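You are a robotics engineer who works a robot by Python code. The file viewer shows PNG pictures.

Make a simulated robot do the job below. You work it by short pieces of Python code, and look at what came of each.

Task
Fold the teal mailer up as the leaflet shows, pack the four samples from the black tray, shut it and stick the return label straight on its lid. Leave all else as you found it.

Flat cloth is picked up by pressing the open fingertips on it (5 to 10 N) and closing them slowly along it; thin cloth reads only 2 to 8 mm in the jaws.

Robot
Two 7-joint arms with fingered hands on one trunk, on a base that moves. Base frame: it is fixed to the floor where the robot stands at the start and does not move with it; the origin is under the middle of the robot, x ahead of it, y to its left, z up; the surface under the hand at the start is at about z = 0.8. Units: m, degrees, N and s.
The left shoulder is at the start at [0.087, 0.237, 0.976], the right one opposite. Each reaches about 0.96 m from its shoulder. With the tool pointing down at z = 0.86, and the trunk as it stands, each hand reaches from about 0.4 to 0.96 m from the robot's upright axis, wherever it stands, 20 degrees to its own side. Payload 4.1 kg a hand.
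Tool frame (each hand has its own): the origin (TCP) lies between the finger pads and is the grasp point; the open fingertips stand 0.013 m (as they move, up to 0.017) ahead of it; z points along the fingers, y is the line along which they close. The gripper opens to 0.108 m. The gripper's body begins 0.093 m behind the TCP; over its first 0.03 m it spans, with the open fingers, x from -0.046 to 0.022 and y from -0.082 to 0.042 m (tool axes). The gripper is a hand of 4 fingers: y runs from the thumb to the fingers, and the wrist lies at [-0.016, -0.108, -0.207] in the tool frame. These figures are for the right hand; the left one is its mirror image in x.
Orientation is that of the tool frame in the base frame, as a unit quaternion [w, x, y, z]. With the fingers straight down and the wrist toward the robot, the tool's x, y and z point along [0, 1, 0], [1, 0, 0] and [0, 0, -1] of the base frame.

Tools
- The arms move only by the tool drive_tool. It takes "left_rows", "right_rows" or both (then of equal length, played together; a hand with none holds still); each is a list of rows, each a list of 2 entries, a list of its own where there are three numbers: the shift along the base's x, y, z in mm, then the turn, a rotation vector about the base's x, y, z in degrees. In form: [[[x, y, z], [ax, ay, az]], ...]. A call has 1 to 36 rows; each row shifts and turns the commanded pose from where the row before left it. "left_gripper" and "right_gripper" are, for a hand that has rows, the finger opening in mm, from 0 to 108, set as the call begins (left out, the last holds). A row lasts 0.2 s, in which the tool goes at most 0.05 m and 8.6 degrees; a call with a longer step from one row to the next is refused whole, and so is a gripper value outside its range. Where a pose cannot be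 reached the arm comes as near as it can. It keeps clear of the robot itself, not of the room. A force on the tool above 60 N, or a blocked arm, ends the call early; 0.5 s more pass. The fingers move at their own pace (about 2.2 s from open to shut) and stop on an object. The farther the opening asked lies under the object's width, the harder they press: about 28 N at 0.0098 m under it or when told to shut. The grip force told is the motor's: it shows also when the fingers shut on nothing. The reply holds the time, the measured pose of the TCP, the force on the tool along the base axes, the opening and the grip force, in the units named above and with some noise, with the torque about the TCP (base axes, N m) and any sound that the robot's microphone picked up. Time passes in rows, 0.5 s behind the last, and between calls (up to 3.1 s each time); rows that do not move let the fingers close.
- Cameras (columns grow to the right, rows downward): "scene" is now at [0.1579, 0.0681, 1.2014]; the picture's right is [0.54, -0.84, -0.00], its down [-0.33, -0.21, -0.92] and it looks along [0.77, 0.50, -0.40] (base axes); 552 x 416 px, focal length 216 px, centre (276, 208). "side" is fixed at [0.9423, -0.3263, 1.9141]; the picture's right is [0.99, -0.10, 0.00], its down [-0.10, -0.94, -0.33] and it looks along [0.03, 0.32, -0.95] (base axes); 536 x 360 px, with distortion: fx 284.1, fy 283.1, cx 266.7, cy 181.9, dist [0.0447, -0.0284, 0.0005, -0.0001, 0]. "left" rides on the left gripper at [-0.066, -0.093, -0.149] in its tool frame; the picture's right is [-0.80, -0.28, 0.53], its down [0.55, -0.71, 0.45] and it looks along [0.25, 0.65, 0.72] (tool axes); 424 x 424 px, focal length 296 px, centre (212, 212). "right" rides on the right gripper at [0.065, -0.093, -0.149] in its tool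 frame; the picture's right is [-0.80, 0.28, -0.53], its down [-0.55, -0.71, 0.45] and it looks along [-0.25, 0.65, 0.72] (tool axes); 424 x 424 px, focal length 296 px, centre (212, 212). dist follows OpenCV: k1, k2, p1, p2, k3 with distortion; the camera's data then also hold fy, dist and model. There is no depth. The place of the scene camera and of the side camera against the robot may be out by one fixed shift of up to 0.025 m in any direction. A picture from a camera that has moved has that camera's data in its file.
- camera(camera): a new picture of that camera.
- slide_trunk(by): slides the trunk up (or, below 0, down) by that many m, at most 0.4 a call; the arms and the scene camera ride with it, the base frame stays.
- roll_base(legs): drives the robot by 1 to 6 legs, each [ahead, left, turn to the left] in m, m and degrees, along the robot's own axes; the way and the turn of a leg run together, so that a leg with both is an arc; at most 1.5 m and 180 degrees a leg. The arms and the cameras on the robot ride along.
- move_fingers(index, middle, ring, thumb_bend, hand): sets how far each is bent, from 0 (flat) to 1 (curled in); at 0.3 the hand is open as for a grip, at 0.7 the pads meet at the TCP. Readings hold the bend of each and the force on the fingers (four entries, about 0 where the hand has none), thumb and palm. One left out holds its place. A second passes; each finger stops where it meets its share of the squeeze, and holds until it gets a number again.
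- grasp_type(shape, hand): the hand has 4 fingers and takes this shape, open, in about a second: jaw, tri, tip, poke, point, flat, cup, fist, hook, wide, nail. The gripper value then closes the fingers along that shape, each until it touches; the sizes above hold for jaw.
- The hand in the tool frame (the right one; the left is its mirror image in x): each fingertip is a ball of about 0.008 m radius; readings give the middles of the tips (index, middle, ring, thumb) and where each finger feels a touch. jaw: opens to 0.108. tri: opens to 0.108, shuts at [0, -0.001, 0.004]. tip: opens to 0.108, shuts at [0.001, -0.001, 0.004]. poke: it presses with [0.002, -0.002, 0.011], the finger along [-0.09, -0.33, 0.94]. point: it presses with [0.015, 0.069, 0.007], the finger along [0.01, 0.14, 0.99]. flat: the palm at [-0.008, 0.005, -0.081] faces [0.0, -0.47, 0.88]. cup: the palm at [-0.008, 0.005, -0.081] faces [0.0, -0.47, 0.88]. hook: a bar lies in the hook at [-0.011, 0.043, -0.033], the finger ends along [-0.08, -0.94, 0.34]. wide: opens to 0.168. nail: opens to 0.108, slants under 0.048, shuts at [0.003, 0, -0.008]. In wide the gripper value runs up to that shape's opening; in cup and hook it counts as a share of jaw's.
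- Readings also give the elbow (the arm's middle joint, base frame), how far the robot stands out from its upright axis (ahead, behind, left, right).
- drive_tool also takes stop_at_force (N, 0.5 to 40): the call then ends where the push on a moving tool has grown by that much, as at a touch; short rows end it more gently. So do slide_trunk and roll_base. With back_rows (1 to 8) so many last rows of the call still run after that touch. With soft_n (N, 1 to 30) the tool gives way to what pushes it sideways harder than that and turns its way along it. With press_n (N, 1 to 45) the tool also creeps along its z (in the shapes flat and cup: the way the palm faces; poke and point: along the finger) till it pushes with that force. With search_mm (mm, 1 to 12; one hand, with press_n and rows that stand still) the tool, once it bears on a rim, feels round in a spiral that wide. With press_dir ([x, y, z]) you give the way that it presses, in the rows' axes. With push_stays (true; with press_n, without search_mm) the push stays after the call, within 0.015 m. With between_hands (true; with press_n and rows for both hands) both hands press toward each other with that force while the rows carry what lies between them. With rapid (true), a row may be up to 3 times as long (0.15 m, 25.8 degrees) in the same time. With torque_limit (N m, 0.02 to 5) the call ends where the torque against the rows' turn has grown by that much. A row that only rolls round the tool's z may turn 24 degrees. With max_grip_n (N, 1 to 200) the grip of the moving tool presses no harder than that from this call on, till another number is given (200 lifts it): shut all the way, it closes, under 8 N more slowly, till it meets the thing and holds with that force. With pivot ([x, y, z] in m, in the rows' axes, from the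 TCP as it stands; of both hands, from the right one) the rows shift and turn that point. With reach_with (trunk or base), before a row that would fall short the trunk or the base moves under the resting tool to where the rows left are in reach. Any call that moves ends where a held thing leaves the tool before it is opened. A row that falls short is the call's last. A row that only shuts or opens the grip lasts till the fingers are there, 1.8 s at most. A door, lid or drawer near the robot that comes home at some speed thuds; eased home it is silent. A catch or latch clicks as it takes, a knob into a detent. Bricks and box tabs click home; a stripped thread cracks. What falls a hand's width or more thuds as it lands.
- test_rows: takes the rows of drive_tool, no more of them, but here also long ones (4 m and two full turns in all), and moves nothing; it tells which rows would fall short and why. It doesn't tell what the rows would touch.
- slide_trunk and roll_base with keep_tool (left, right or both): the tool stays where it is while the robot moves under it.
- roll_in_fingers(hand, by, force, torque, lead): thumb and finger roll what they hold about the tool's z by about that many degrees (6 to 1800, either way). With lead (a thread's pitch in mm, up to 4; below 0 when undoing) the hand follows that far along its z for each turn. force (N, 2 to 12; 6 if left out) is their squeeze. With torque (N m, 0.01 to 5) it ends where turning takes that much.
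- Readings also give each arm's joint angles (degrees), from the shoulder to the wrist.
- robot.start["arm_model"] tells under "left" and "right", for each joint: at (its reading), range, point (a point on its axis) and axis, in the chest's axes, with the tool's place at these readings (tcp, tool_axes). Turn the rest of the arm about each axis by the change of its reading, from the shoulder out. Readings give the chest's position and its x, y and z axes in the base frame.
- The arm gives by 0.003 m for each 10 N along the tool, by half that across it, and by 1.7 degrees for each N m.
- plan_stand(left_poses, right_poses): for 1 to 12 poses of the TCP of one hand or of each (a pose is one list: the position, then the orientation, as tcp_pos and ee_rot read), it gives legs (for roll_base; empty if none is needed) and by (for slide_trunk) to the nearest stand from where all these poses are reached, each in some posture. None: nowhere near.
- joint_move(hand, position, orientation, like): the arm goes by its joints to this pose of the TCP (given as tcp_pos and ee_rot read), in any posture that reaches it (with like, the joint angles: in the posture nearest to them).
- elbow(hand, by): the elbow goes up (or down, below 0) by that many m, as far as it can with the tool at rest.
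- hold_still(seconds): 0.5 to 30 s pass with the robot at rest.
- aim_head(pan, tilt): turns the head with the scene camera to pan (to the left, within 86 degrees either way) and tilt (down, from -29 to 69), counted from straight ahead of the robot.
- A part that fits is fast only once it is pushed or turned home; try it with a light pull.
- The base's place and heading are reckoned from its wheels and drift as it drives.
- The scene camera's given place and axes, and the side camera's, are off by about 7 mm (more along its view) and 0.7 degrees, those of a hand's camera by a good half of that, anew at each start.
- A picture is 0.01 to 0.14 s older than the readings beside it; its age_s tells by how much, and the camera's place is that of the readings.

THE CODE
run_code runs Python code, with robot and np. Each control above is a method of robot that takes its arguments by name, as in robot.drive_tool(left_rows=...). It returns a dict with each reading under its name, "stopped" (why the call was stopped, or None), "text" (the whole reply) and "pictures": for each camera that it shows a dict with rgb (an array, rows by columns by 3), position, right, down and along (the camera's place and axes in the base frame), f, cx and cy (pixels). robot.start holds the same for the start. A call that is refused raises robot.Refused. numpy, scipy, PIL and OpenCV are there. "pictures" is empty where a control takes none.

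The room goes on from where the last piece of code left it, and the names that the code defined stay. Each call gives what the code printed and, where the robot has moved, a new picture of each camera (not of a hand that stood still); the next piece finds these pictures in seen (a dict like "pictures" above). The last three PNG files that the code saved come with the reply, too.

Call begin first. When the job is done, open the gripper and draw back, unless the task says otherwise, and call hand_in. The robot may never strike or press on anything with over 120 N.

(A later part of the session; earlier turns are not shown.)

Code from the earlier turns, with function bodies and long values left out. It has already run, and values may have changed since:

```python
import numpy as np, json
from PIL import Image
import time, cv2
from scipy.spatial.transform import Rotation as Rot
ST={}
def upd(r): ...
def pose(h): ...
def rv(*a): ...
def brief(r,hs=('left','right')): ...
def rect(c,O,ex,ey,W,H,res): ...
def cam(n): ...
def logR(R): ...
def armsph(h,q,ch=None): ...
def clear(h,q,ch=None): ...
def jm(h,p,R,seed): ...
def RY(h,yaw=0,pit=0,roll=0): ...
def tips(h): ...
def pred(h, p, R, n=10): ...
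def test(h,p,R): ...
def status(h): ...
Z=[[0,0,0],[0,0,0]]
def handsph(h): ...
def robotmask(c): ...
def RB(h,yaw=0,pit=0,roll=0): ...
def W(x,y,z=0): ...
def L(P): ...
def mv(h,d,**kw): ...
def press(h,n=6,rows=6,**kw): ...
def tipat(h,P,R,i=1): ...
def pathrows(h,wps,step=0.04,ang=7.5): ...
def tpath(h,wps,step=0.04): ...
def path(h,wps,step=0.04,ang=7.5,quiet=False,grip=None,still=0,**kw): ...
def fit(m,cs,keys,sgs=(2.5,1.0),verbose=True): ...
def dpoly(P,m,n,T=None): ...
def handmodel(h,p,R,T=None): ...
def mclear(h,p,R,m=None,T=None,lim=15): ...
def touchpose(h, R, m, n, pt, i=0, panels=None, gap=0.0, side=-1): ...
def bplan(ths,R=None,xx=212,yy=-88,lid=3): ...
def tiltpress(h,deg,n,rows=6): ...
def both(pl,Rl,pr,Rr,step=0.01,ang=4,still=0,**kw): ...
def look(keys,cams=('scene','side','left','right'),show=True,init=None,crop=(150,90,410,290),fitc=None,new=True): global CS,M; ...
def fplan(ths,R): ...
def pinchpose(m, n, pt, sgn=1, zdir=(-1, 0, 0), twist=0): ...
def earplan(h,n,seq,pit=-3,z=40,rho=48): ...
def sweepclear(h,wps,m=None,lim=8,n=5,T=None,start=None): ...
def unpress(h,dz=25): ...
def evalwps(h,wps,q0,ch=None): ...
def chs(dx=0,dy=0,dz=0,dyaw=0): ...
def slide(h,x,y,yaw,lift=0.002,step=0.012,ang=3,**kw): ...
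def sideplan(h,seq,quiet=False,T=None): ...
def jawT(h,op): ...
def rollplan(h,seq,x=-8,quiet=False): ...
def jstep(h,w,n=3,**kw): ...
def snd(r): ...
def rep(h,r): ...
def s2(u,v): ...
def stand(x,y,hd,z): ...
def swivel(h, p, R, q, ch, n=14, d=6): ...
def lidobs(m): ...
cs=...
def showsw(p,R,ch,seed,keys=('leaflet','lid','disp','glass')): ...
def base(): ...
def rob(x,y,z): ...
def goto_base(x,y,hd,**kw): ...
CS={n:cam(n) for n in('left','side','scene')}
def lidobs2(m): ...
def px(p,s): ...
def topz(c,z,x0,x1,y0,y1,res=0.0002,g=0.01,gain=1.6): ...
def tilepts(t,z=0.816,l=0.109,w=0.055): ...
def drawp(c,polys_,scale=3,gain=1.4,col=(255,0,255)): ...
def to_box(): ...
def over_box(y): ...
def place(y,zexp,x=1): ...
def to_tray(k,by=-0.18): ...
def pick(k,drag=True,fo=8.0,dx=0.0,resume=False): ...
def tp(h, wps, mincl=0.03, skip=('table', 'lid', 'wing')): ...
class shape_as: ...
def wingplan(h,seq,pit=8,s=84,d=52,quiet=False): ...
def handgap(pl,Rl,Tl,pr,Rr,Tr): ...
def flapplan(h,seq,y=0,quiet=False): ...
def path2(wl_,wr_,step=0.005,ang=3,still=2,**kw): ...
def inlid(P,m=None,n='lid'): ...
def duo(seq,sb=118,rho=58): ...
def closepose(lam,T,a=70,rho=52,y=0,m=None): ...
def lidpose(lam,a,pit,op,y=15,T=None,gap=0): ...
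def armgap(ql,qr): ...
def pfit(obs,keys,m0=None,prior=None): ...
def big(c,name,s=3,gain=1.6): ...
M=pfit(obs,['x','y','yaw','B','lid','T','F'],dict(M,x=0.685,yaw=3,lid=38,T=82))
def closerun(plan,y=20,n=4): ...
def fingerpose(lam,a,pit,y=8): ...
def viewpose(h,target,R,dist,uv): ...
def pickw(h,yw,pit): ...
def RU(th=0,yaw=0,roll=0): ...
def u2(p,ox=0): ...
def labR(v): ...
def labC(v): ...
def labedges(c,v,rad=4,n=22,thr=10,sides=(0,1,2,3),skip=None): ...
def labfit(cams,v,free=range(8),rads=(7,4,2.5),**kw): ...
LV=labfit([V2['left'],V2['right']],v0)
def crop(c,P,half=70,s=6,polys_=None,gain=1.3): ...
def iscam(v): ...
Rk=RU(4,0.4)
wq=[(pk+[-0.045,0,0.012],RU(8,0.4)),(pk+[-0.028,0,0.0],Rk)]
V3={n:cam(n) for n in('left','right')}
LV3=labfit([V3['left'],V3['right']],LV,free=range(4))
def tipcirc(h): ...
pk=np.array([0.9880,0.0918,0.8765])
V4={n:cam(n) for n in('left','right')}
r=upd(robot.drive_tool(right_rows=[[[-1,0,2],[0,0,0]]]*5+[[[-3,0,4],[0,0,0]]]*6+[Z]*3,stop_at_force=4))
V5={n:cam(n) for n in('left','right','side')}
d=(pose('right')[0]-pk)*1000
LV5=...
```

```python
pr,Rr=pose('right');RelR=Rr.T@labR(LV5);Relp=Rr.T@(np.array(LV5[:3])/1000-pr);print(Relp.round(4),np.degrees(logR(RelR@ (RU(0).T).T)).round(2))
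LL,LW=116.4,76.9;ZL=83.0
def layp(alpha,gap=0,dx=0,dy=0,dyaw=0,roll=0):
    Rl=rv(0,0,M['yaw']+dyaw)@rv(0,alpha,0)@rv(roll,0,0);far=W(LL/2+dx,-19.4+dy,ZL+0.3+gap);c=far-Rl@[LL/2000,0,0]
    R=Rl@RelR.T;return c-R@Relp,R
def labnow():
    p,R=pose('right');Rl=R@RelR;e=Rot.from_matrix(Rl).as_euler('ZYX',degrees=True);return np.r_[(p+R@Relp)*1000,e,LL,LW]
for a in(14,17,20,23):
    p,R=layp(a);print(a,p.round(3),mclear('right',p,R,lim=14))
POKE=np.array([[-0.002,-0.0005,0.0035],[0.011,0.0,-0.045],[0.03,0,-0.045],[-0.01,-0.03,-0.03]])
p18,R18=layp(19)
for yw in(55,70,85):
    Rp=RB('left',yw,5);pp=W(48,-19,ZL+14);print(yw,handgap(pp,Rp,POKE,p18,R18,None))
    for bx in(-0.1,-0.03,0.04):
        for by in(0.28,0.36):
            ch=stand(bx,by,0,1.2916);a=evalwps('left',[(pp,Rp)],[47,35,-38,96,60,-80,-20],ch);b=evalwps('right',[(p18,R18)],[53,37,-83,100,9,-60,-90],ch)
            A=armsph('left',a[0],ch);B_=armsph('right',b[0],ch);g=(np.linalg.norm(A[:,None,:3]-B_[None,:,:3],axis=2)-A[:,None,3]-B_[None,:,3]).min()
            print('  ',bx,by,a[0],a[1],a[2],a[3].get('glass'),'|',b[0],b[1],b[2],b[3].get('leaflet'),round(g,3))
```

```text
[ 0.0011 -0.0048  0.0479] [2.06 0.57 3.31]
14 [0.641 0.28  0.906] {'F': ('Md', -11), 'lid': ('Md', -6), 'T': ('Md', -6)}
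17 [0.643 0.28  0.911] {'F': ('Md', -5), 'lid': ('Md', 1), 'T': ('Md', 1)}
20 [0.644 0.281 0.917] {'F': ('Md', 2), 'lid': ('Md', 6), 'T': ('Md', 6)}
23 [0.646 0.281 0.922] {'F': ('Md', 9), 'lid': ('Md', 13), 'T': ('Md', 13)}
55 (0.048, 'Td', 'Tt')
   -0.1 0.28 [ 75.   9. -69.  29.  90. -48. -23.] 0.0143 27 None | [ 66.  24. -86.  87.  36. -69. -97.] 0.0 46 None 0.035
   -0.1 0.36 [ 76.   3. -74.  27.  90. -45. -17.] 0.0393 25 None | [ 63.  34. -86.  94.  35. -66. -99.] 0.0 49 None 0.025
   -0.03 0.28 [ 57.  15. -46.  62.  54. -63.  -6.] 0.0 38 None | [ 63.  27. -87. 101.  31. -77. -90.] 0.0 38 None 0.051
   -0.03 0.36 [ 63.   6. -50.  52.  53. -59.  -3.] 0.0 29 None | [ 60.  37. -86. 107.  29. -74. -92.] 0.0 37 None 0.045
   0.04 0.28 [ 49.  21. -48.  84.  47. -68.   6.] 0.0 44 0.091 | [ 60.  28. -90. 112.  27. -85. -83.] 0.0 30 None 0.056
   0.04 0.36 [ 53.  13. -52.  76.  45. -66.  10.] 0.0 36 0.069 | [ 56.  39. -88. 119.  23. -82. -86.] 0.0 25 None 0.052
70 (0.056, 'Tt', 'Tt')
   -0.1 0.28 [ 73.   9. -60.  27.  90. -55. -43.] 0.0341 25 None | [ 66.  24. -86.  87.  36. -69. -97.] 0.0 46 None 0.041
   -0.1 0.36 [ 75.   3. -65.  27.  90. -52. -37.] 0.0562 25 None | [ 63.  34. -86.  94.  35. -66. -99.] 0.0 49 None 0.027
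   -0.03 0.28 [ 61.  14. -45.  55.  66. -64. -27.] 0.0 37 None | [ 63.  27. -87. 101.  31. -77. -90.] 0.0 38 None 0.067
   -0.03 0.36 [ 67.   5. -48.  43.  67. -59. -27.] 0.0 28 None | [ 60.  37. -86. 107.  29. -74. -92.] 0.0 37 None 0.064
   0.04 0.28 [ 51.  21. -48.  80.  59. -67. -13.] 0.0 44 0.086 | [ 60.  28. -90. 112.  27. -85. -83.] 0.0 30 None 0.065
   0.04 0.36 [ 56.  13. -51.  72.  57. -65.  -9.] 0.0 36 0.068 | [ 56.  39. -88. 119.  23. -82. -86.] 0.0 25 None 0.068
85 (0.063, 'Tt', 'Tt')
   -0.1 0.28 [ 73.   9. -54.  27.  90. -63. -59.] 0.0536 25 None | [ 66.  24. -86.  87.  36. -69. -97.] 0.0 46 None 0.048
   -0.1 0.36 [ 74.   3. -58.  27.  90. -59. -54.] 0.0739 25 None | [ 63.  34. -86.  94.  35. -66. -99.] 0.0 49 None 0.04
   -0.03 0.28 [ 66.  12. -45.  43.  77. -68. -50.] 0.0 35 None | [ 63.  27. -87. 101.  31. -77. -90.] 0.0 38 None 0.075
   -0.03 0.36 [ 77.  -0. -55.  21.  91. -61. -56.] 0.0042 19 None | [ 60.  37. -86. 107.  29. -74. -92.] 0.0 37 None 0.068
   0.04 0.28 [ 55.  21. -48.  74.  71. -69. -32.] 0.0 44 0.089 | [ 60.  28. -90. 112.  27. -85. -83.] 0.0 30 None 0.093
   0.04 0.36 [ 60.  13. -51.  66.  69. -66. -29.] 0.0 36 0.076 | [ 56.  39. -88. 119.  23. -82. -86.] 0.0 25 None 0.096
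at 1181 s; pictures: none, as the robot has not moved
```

```python
wq=[(np.array([0.93,0.095,0.96]),RU(10)),(np.array([0.84,0.12,1.01]),RU(20))]
wl=[(np.array([0.93,0.33,1.0]),RY('left',40,-12)),(np.array([0.90,0.40,1.03]),RY('left',55,0))]
assert tp('left',wl,mincl=0.06);print([handgap(a,b,None,*pose('right'),None) for a,b in wl])
path('left',wl,step=0.025,quiet=True);status('left')
assert tp('right',wq,mincl=0.05)
r=path('right',wq,step=0.02,ang=4,quiet=True);rep('right',r);status('right')
cs={h:[clear(h,ST[h+'_joint angles'],chs(dx=-0.113*u,dy=-0.03*u)) for u in(0.5,1)] for h in('left','right')};print(cs)
assert min(min(c.values()) for h in cs for c in cs[h])>0.05
goto_base(0.01,0.28,0)
look(['x','y','yaw'],fitc=('scene','left','right'),crop=(130,80,420,290))
```

```text
left pred q [ 63.  34. -46.  78.  72. -66.  -9.] err 0.0001 margin 38 {'glass': 0.033}
    every row is in reach
TOO NEAR {'glass': 0.033}
Traceback (most recent call last):
  File "code208", line 3, in <module>
    assert tp('left',wl,mincl=0.06);print([handgap(a,b,None,*pose('right'),None) for a,b in wl])
           ~~^^^^^^^^^^^^^^^^^^^^^^
AssertionError
at 1181 s; pictures: scene, side
```

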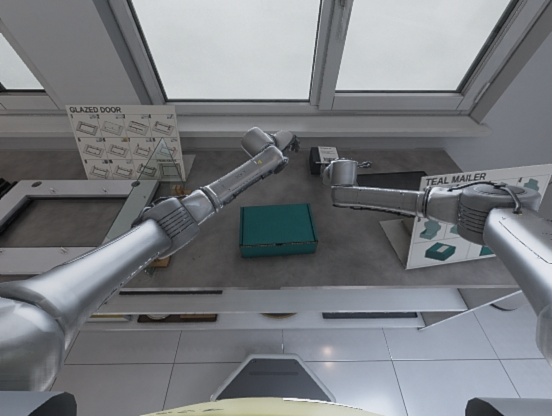

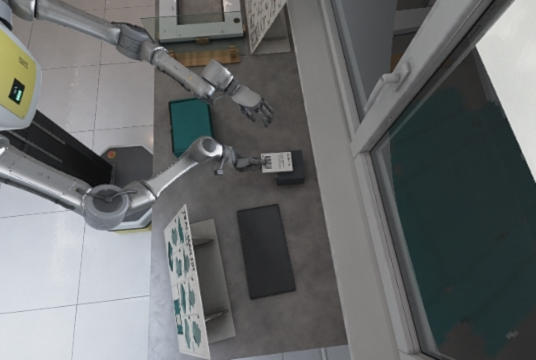

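```python
wl=[(np.array([0.955,0.27,1.01]),RY('left',36,-12))]
assert tp('left',wl,mincl=0.06);print([handgap(a,b,None,*pose('right'),None) for a,b in wl],handgap(*wl[0],None,*wq[-1],None))
path('left',wl,step=0.025,quiet=True);status('left')
wq=[(np.array([0.93,0.09,0.96]),RU(10)),(np.array([0.85,0.10,1.01]),RU(20))]
assert tp('right',wq,mincl=0.05)
r=path('right',wq,step=0.02,ang=4,quiet=True);rep('right',r);status('right')
cs={h:[clear(h,ST[h+'_joint angles'],chs(dx=-0.113*u,dy=-0.03*u)) for u in(0.5,1)] for h in('left','right')};print(cs)
assert min(min(c.values()) for h in cs for c in cs[h])>0.05
goto_base(0.01,0.28,0)
look(['x','y','yaw'],fitc=('scene','left','right'),crop=(130,80,420,290))
```

```text
left pred q [ 62.  15. -45.  66.  41. -52.  17.] err 0.0001 margin 36 {'glass': 0.085}
    every row is in reach
[(0.145, 'cam', 'wr')] (0.12, 'cam', 'fl')
left q [61.6, 16.0, -46.0, 67.3, 40.8, -52.4, 17.4] elb [0.5614, 0.5673, 1.1394] {'glass': 0.09, 'rack': 0.264, 'leaflet': 0.379, 'leaflet2': 0.395, 'window': 0.181, 'table': 0.274, 'disp': 0.225, 'lid': 0.226, 'boxR': 0.256}
right pred q [ 67.  56. -83. 112.  41. -66. -96.] err 0.0 margin 32 {'leaflet': 0.071, 'table': 0.098, 'disp': 0.107, 'lid': 0.089, 'boxR': 0.088}
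    every row is in reach
op 0.0 f [ 148. -216.  204.] th [ 153. -218.  216.] F [-0.3, -0.3, 0.2] ff [5.0, 1.3, 1.1, 0.1, 7.6, 0.1] gf 10.4 []
right q [66.6, 56.4, -83.2, 113.3, 40.3, -65.8, -95.4] elb [0.5047, -0.1699, 1.2537] {'glass': 0.539, 'rack': 0.541, 'leaflet': 0.128, 'leaflet2': 0.63, 'window': 0.385, 'table': 0.197, 'disp': 0.241, 'lid': 0.129, 'boxR': 0.13}
{'left': [{'glass': 0.107, 'rack': 0.274, 'leaflet': 0.353, 'leaflet2': 0.44, 'window': 0.238, 'table': 0.274, 'disp': 0.23, 'lid': 0.224, 'boxR': 0.232}, {'glass': 0.139, 'rack': 0.294, 'leaflet': 0.336, 'leaflet2': 0.483, 'window': 0.295, 'table': 0.274, 'disp': 0.248, 'lid': 0.2, 'boxR': 0.207}], 'right': [{'glass': 0.553, 'rack': 0.555, 'leaflet': 0.12, 'leaflet2': 0.667, 'window': 0.441, 'table': 0.197, 'disp': 0.291, 'lid': 0.135, 'boxR': 0.134}, {'glass': 0.567, 'rack': 0.569, 'leaflet': 0.135, 'leaflet2': 0.705, 'window': 0.498, 'table': 0.197, 'disp': 0.342, 'lid': 0.14, 'boxR': 0.14}]}
base [0.01, 0.2812, -0.1]  []
{'x': 0.6863, 'y': 0.3044, 'yaw': 4.7} rms 0.089
at 1186 s; pictures: scene, right, left, side, v.png
```

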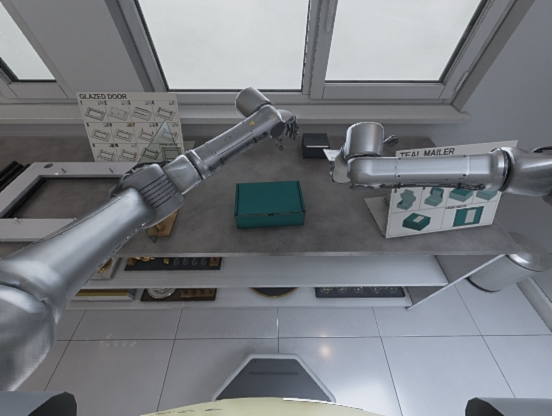

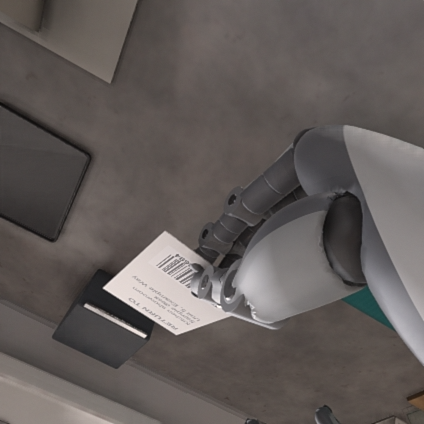

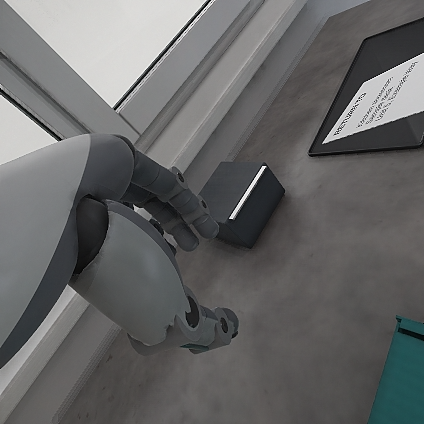

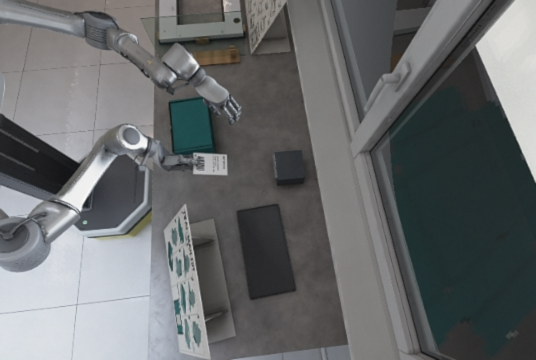

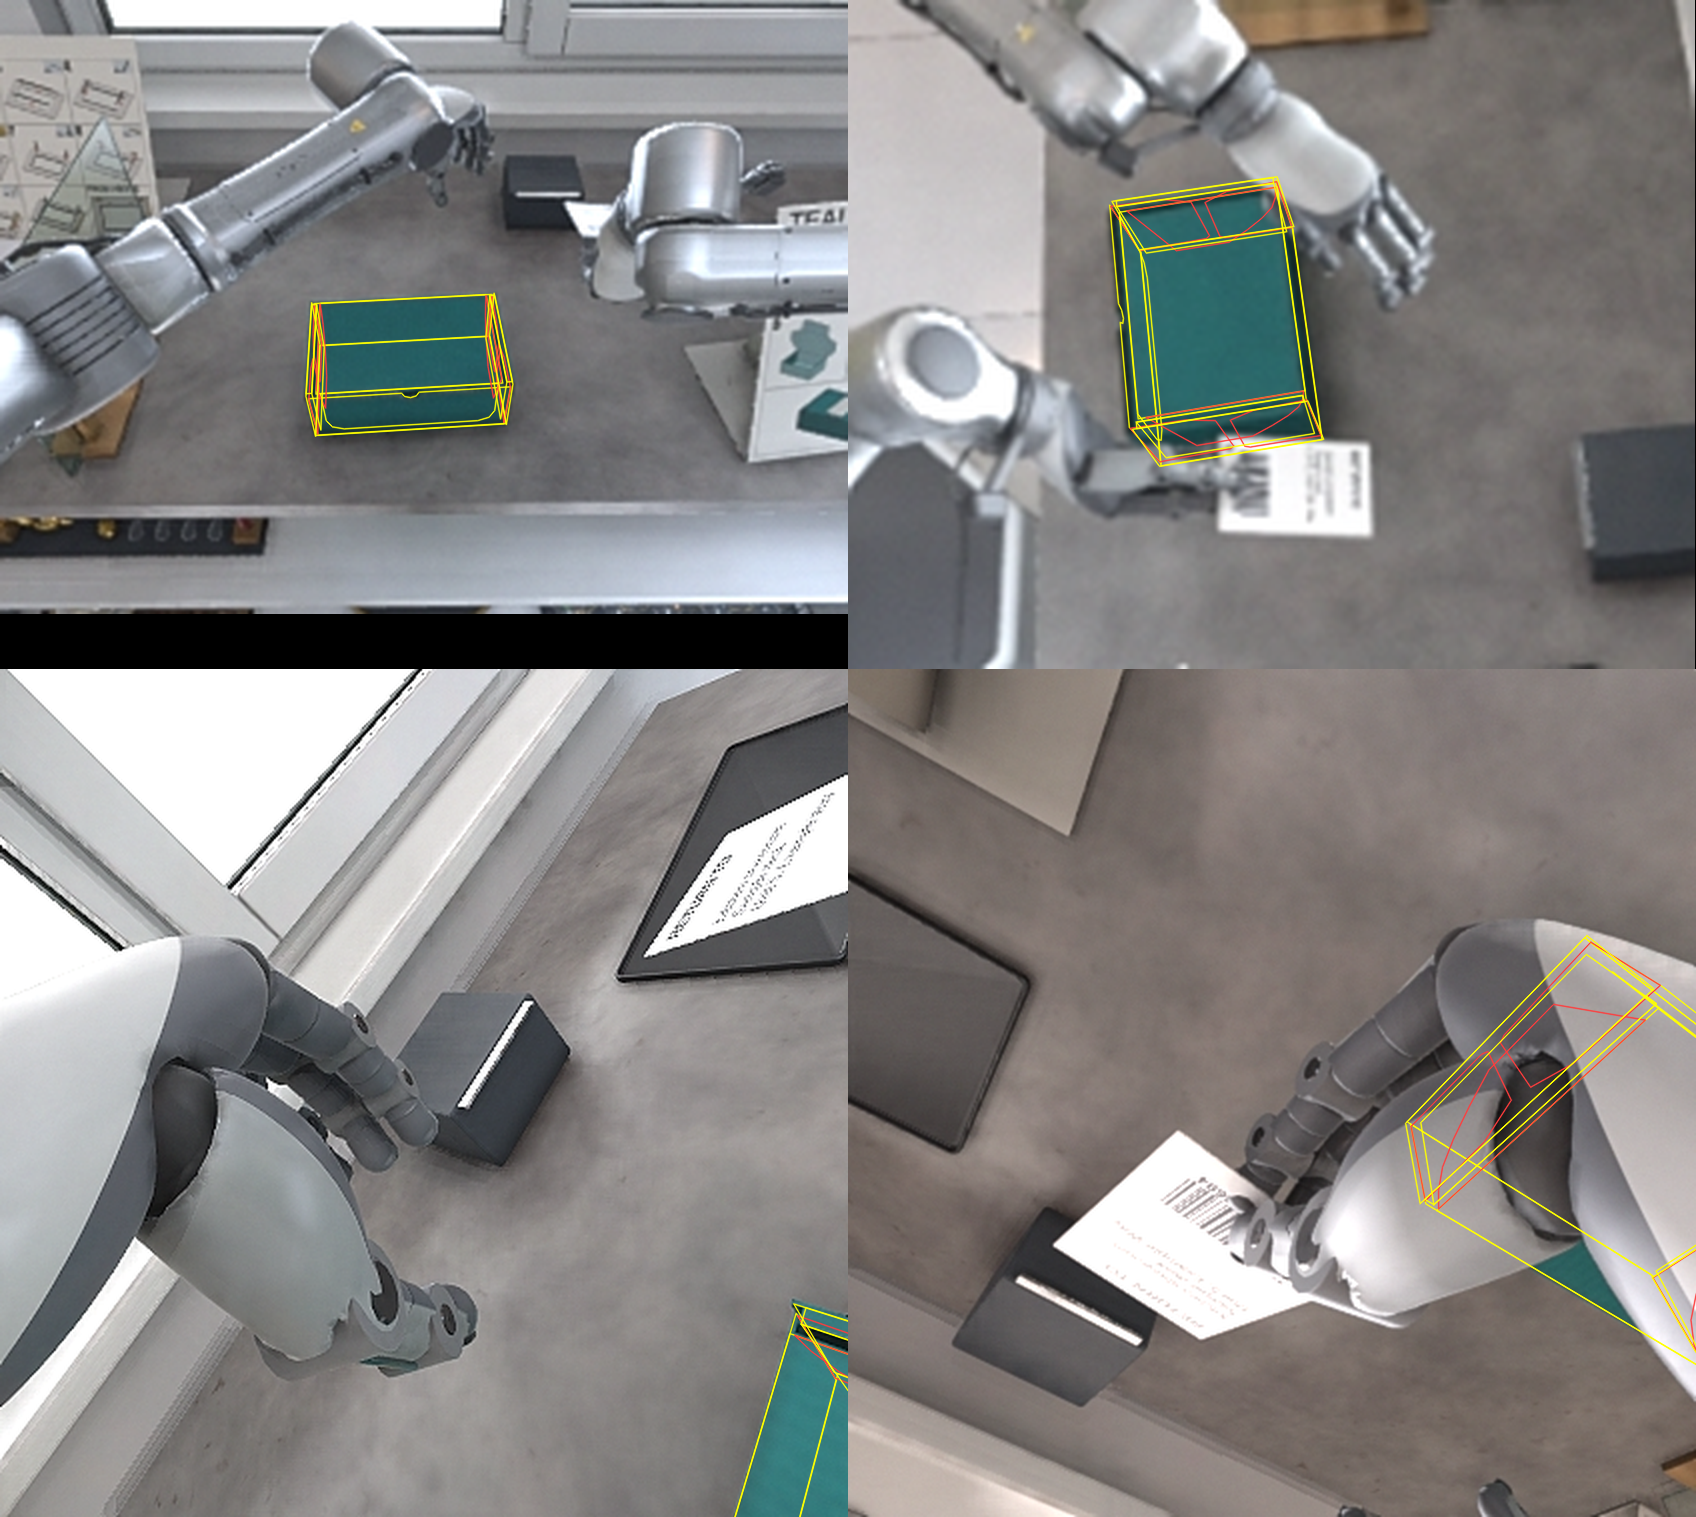

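```python
r=upd(robot.grasp_type(shape='poke',hand='left'));print(r['left_fingertips'])
Rp=RB('left',70,3)
ph=tipat('left',W(50,-19,ZL+8+45),Rp,0)
wl=[(np.array([0.80,0.33,0.99]),RB('left',60,0)),(ph,Rp)]
assert tp('left',wl,mincl=0.045);sweepclear('left',wl,lim=25);print([handgap(a,b,None,*pose('right'),None) for a,b in wl])
path('left',wl,step=0.02,quiet=True,still=2)
print([L(t).round(1) for t in tips('left')])
look(['x','y','yaw'],fitc=('scene','left','right'),crop=(130,80,420,290))
```

```text
[[-0.0026, 0.003, 0.0039], [0.0098, -0.0043, -0.0496], [0.0271, -0.0084, -0.0553], [-0.0062, -0.0008, -0.0409]]
left pred q [ 59.  25. -51.  76.  68. -64. -14.] err 0.0001 margin 43 {'glass': 0.102, 'lid': 0.115, 'boxR': 0.143}
    every row is in reach
sweep [{}, {}]
[(0.202, 'Ip', 'Rt'), (0.136, 'Ip', 'Rt')]
[array([ 50.4, -17.7, 137.2]), array([ 60.9, -11.2, 190.3]), array([ 76.6,  -3.3, 199.7]), array([ 47. , -17.7, 183.8])]
{'x': 0.6875, 'y': 0.3032, 'yaw': 5.8} rms 0.127
at 1191 s; pictures: scene, left, side, v.png
```

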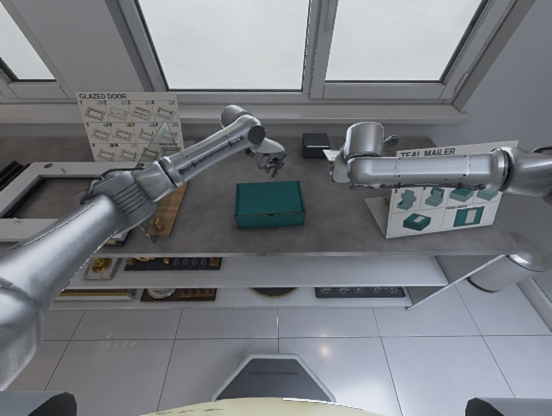

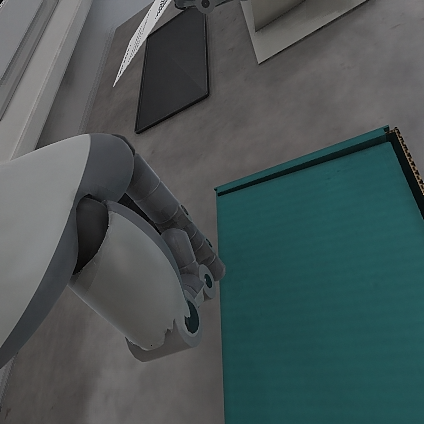

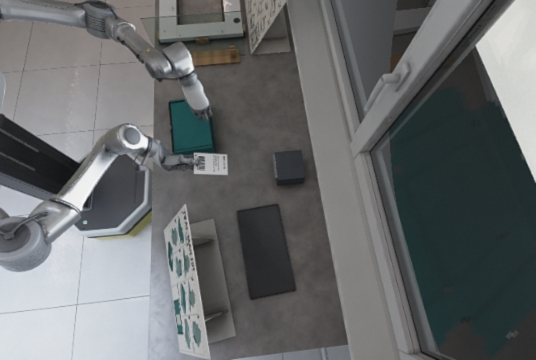

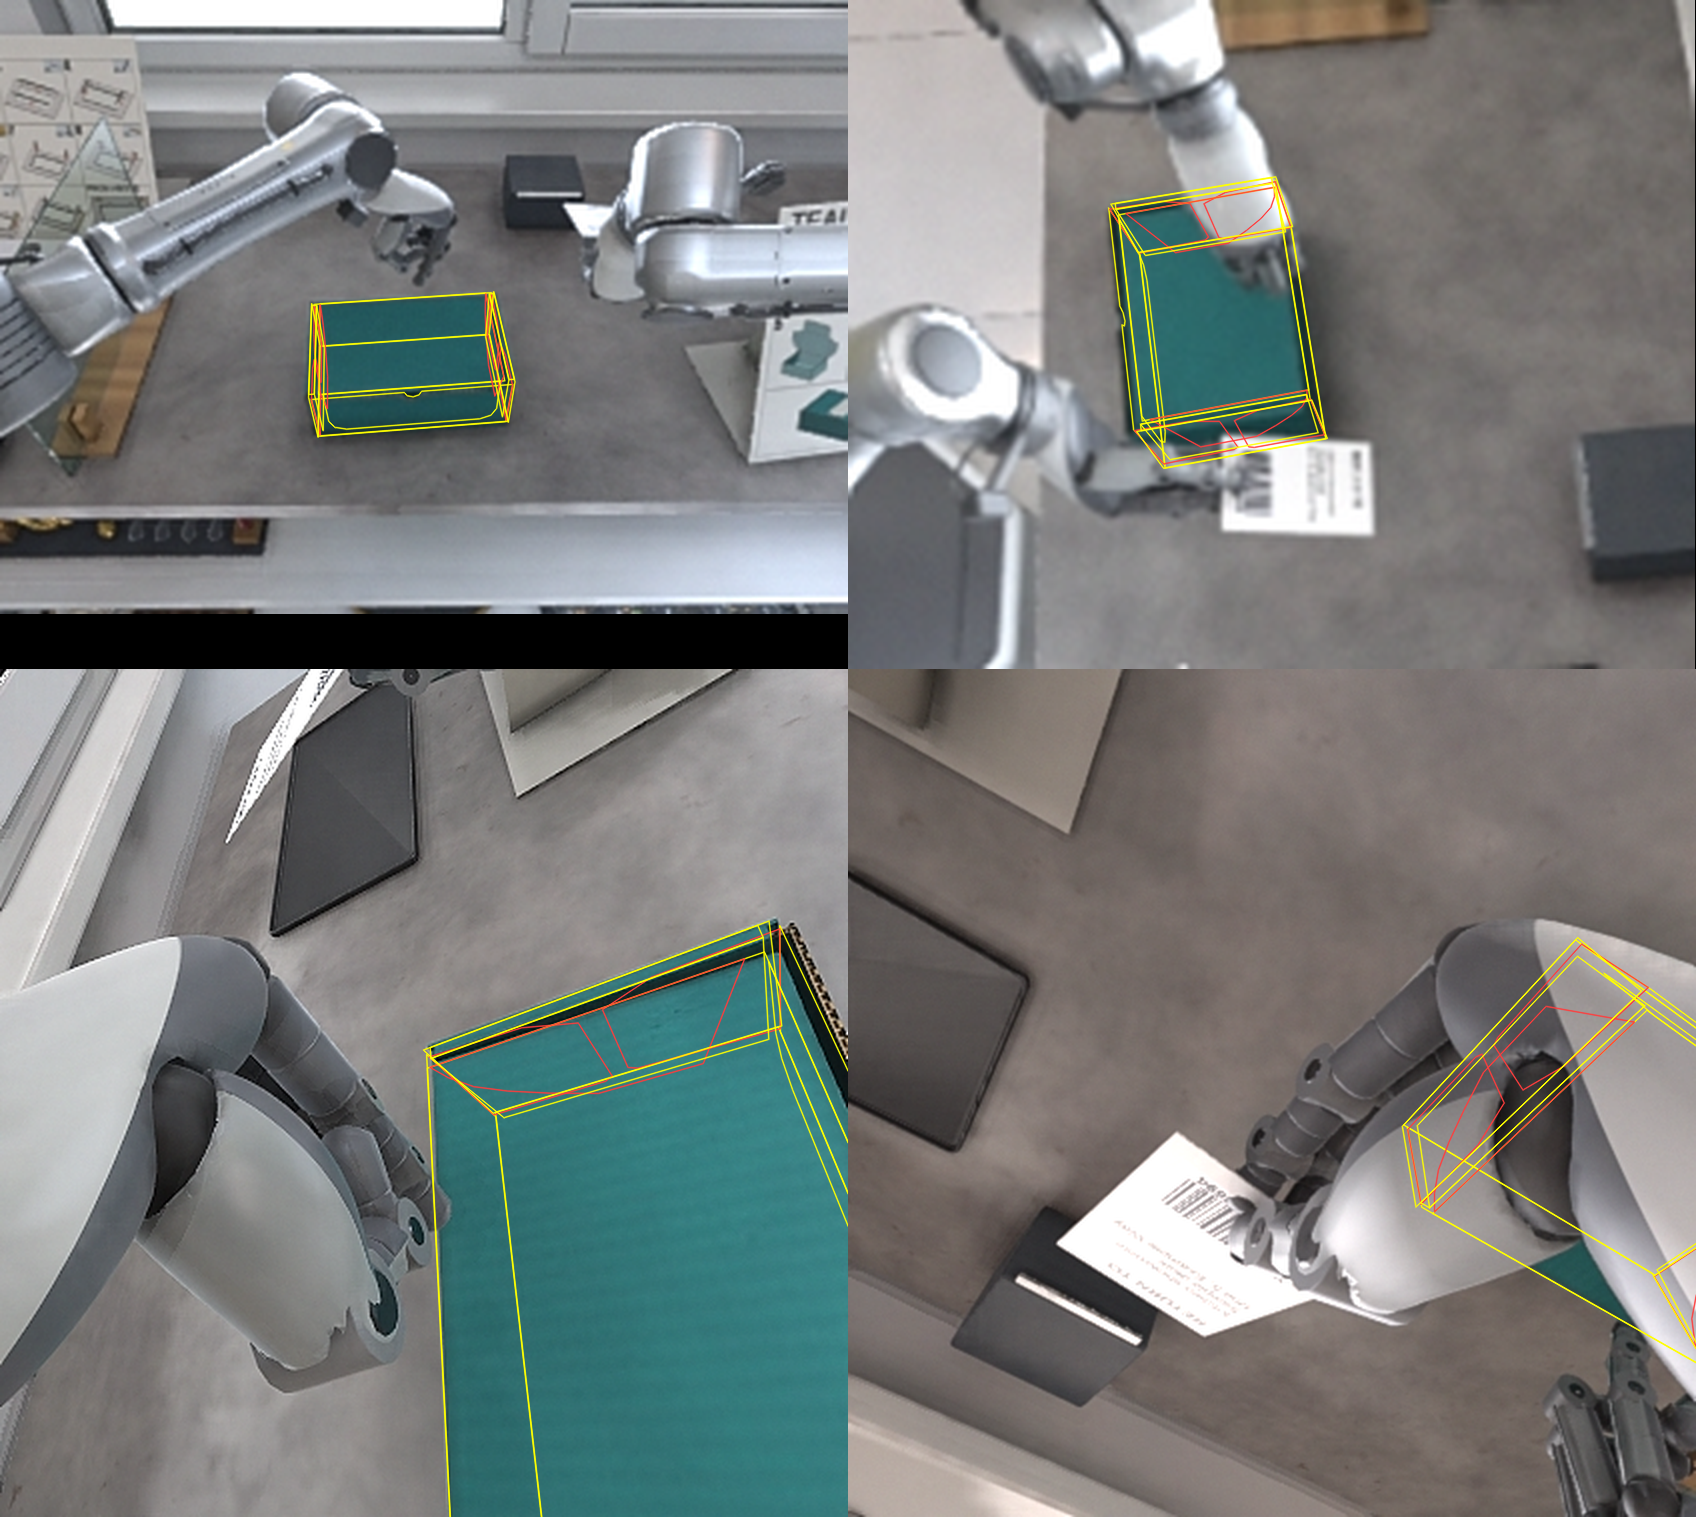

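```python
M.update(x=0.6863,y=0.304,yaw=4.8)
path('left',[(tipat('left',W(50,-19,ZL+8+6),Rp,0),Rp)],step=0.01,quiet=True,stop_at_force=3)
for k in range(12):
    r=upd(robot.drive_tool(left_rows=[[[0,0,-1.0],[0,0,0]],Z,Z]))
    print(k,L(tips('left')[0]).round(1),r['left_finger forces'][0],r.get('left_mean force'),r.get('left_touch'))
    if r['left_finger forces'][0]>1.8:break
ztouch=L(tips('left')[0])[2]
path('left',[(tipat('left',W(55,0,ZL+8+55),Rp,0),Rp)],step=0.01,quiet=True,still=2)
```

```text
0 [ 50.5 -17.1  95.8] 0.1 [-0.19, 0.24, -0.07] None
1 [ 48.5 -17.8  94.4] 0.0 [-0.13, 0.2, 0.0] None
2 [ 49.9 -16.2  93.1] 0.1 [0.03, -0.22, -0.11] None
3 [ 50.5 -16.3  92.7] 0.0 [0.03, 0.33, 0.1] None
4 [ 50.5 -17.8  90.9] 3.2 [0.09, 0.47, 1.98] [[-0.0049, 0.0034, 0.0123], None, None, None]
at 1201 s; pictures: scene, left, side
```

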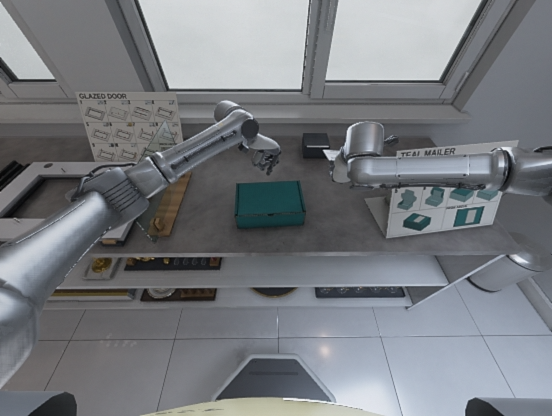

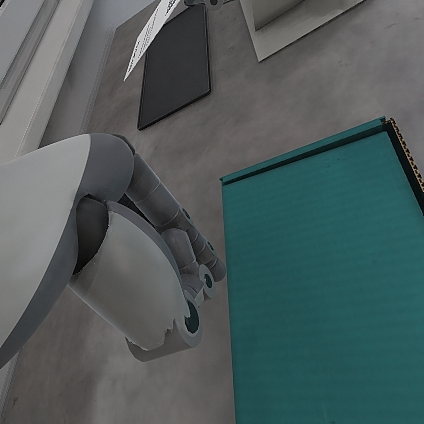

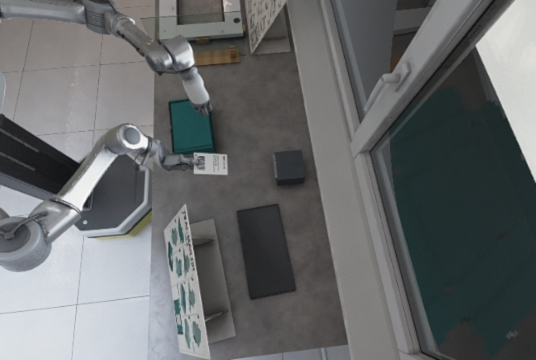

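```python
ZL=83.3
p1,R1=layp(21,gap=30,dx=-70);p2,R2=layp(21,gap=12)
wq=[(np.array([0.60,0.13,0.99]),R1),(p1,R1),(p2,R2)]
assert tp('right',wq,mincl=0.02);sweepclear('right',wq,lim=14);print([handgap(*pose('left'),None,a,b,None) for a,b in wq])
r=path('right',wq[:2],step=0.02,ang=4,quiet=True)
r=path('right',wq[2:],step=0.01,ang=4,still=4,stop_at_force=3);rep('right',r);status('right');print(armgap(ST['left_joint angles'],ST['right_joint angles']))
look(None,crop=(130,80,420,290))
print(labnow().round(2))
LV6=labfit([CS['left'],CS['right']],labnow(),free=range(6),rads=(6,3.5,2.5))
print(L(labC(LV6)).round(1))
Image.fromarray(np.hstack([drawp(CS[n],[labC(LV6)],2,1.2) for n in('left','right')])).save('a.png')
```

```text
right pred q [ 66.  29. -90. 109.  34. -81. -84.] err 0.0 margin 11 {'table': 0.12, 'lid': 0.053, 'boxR': 0.112}
    every row is in reach
sweep [{}, {}, {}]
[(0.175, 'Ip', 'Rt'), (0.134, 'cam', 'Td'), (0.074, 'It', 'Tt')]
right p [0.645  0.2805 0.9301] F [-0.6, 1.0, 0.8] op 0.0 gf 10.3 ff [5.4, 1.1, 1.1, 0.0, 7.6, 0.0]
  TXT: right joints allow a turn about the tool's z of: [150.0, -130.0]
  err mm [-0.9 -1.  -0.6] deg [0. 0. 0.] meanF [-0.25, 0.18, -0.15] touch [[0.0089, -0.0006, 0.0041], [-0.0095, -0.0024, 0.0027], [-0.0274, -0.0013, -0.0002], [0.0009, -0.0018, 0.0031]]
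op 0.0 f [-42. -20. 125.] th [-36. -21. 137.] F [-0.25, 0.18, -0.15] ff [5.4, 1.1, 1.1, 0.0, 7.6, 0.0] gf 10.3 []
right q [66.3, 29.2, -90.0, 110.0, 33.8, -81.0, -83.7] elb [0.4509, -0.0452, 1.1725] {'glass': 0.355, 'rack': 0.353, 'leaflet': 0.218, 'leaflet2': 0.578, 'window': 0.587, 'table': 0.12, 'disp': 0.425, 'lid': 0.056, 'boxR': 0.112}
0.087
[690.9  284.03 915.81   4.84  21.     0.04 116.4   76.9 ]
[691.46, 284.07, 914.01, 5.19, 22.99, -0.6, 116.4, 76.9] n [67, 72] mad 0.41
[[ 56.6  18.5  90.9]
 [ 57.5 -58.4  91.7]
 [-49.7 -59.1 137.1]
 [-50.5  17.8 136.4]]
at 1210 s; pictures: scene, right, side, v.png, a.png
```

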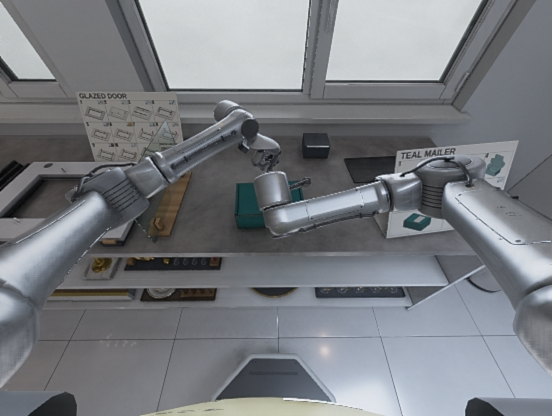

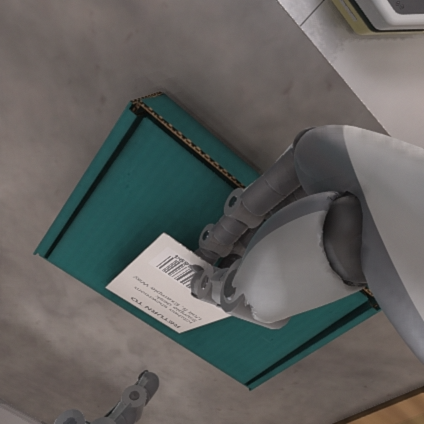

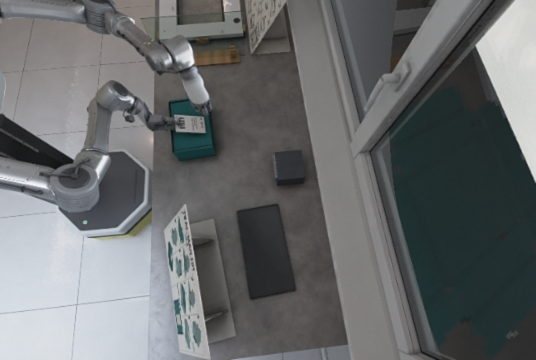

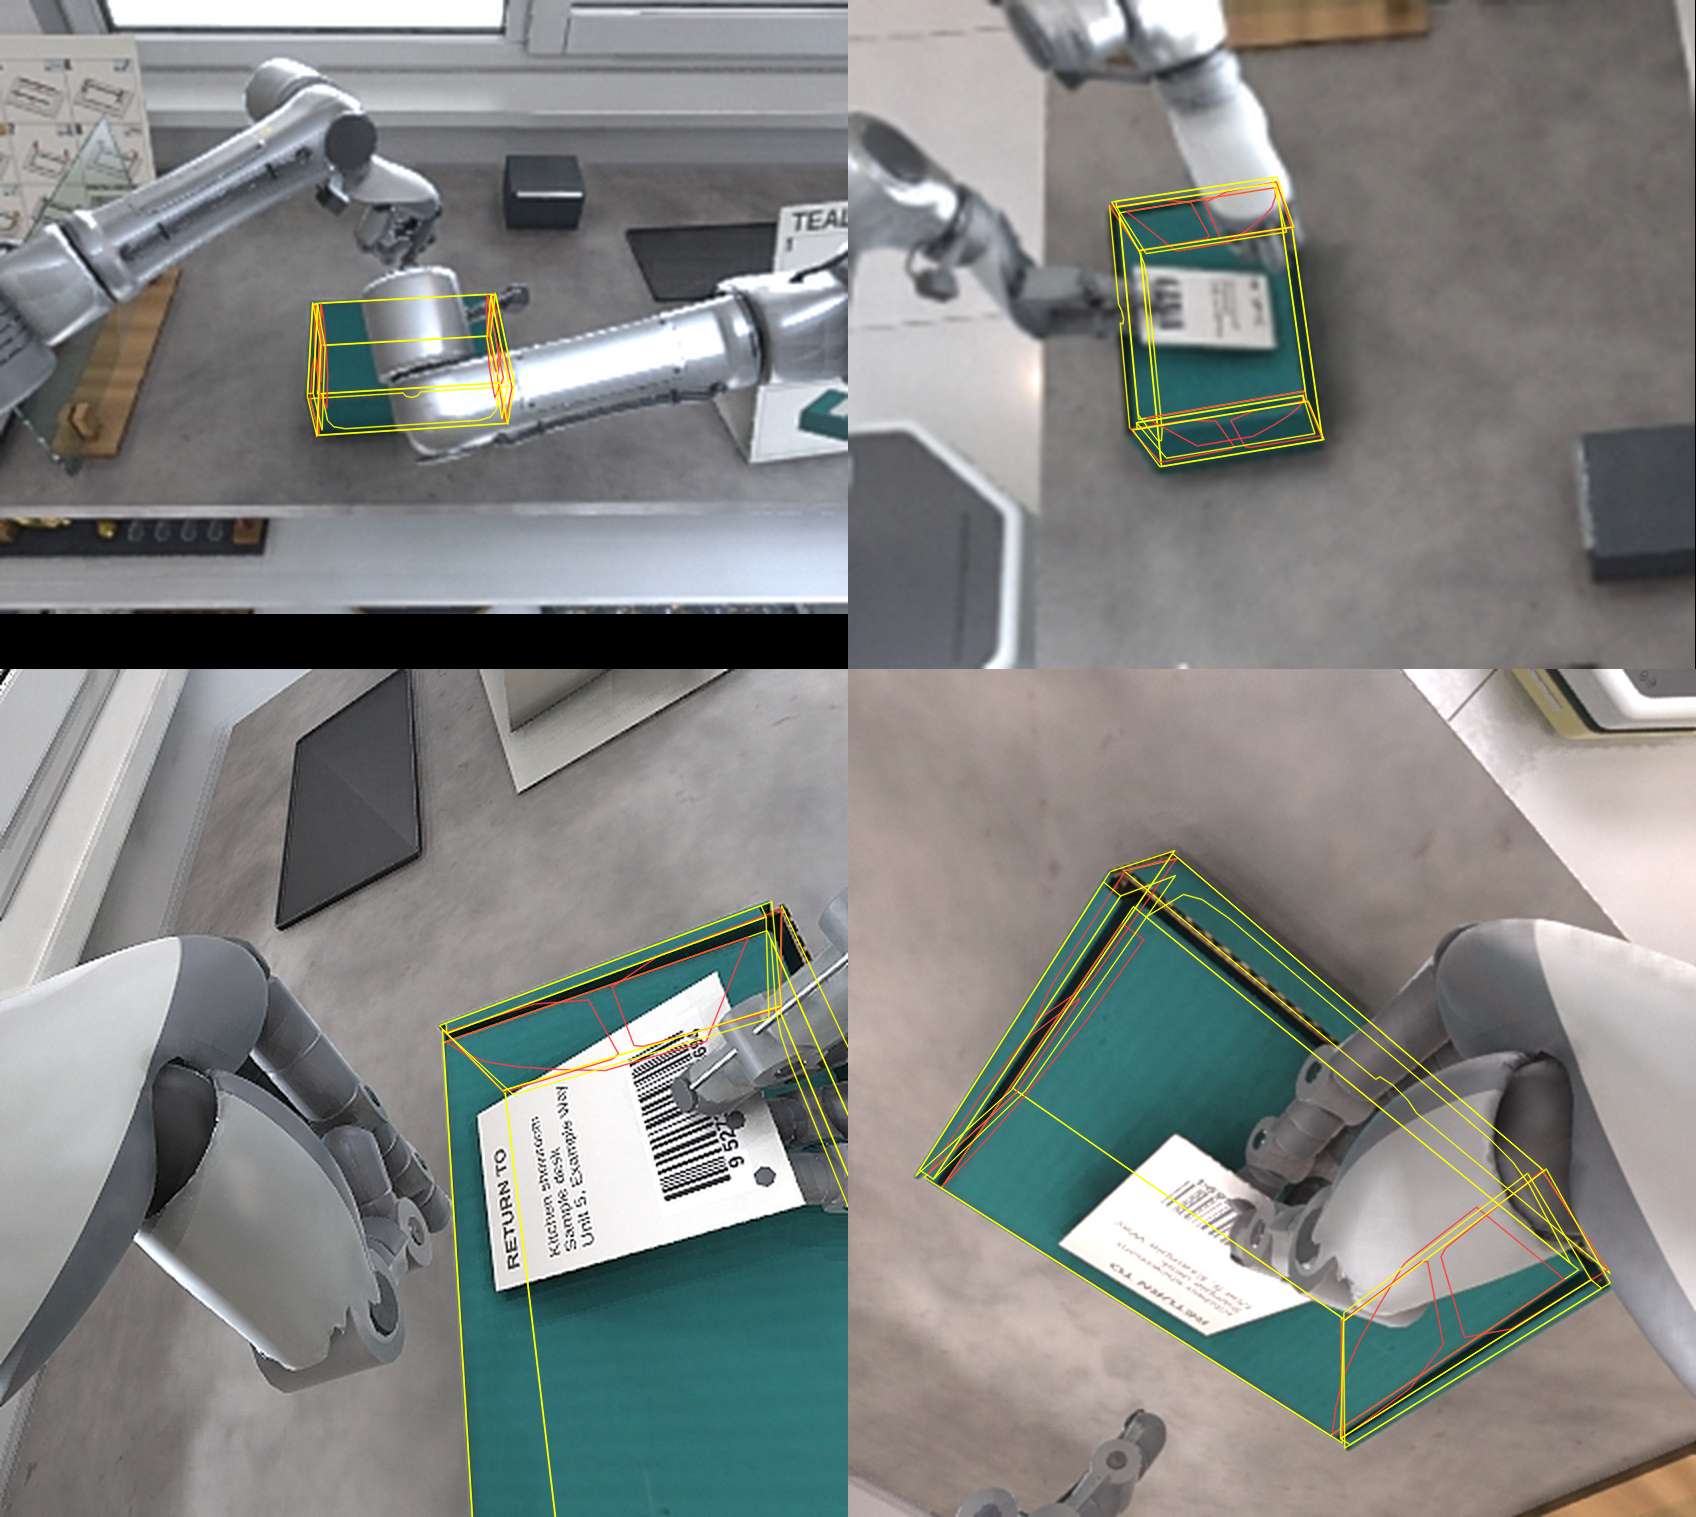

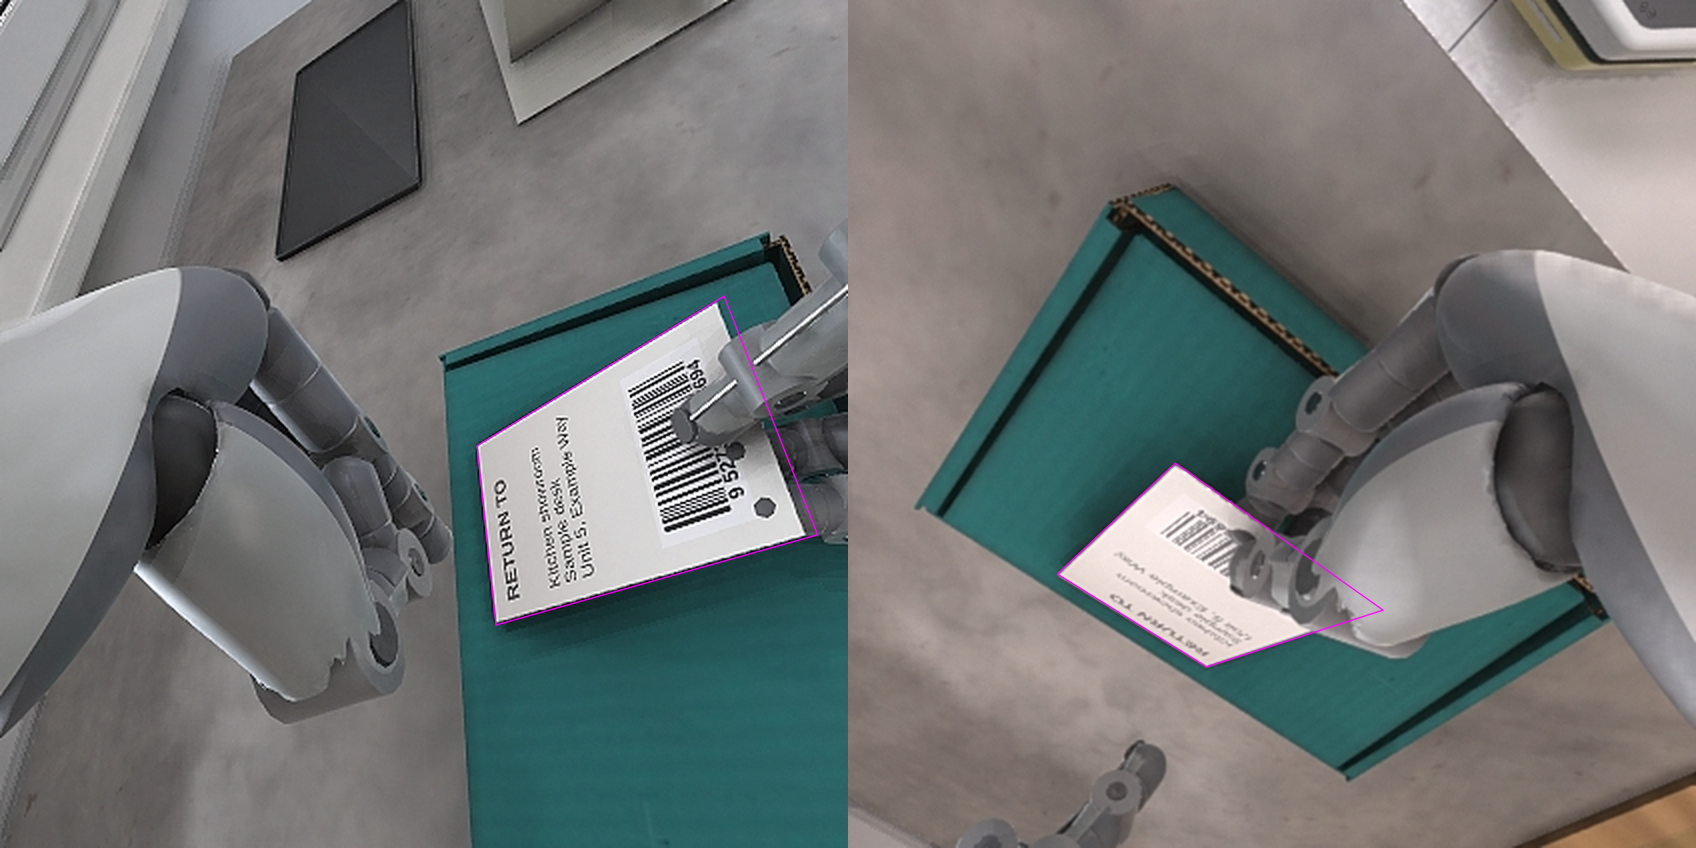

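```python
LV6=labfit([CS['left'],CS['right']],np.r_[LV6[:6],113.5,76.9],free=range(7),rads=(7,4,2.5))
print(L(labC(LV6)).round(1))
a=labfit([CS['left']],LV6,free=range(7),rads=(4,2.5));print(L(labC(a)).round(1))
def lidview(c,z,res=0.25,X=100,Y=140):
    # box front at the bottom, as seen from the robot
    return rect(c,W(X,Y,z),-(rv(0,0,M['yaw'])@[0,1,0]),-(rv(0,0,M['yaw'])@[1,0,0]),2*Y/1000,2*X/1000,res/1000)
def grid(im,res=0.25,X=100,Y=140,gain=1.4):
    im=np.clip(im*gain,0,255).astype(np.uint8).copy()
    P=lambda x,y:(int(round((Y-y)/res)),int(round((X-x)/res)))
    for x in(78,-74.5,57,-57):cv2.line(im,P(x,Y),P(x,-Y),(255,255,0) if abs(x)>60 else (255,0,255),1)
    for y in(122,-122,111,-111,19,-57.8):cv2.line(im,P(X,y),P(-X,y),(255,255,0) if abs(y)>60 else (255,0,255),1)
    return im
Image.fromarray(np.vstack([grid(lidview(CS[n],ZL)) for n in('left','right')])).save('a.png')
```

```text
[692.47, 283.64, 912.86, 5.73, 21.86, 0.27, 112.54, 76.9] n [80, 69] mad 0.27
[[ 56.1  18.5  92.1]
 [ 57.2 -58.4  91.7]
 [-47.2 -60.1 133.7]
 [-48.3  16.8 134. ]]
[693.37, 282.74, 910.41, 5.23, 22.77, -0.75, 115.15, 76.9] n [80] mad 0.1
[[ 57.9  17.1  87.7]
 [ 58.8 -59.8  88.6]
 [-47.3 -60.6 133.2]
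 [-48.3  16.3 132.2]]
at 1210 s; pictures: a.png
```

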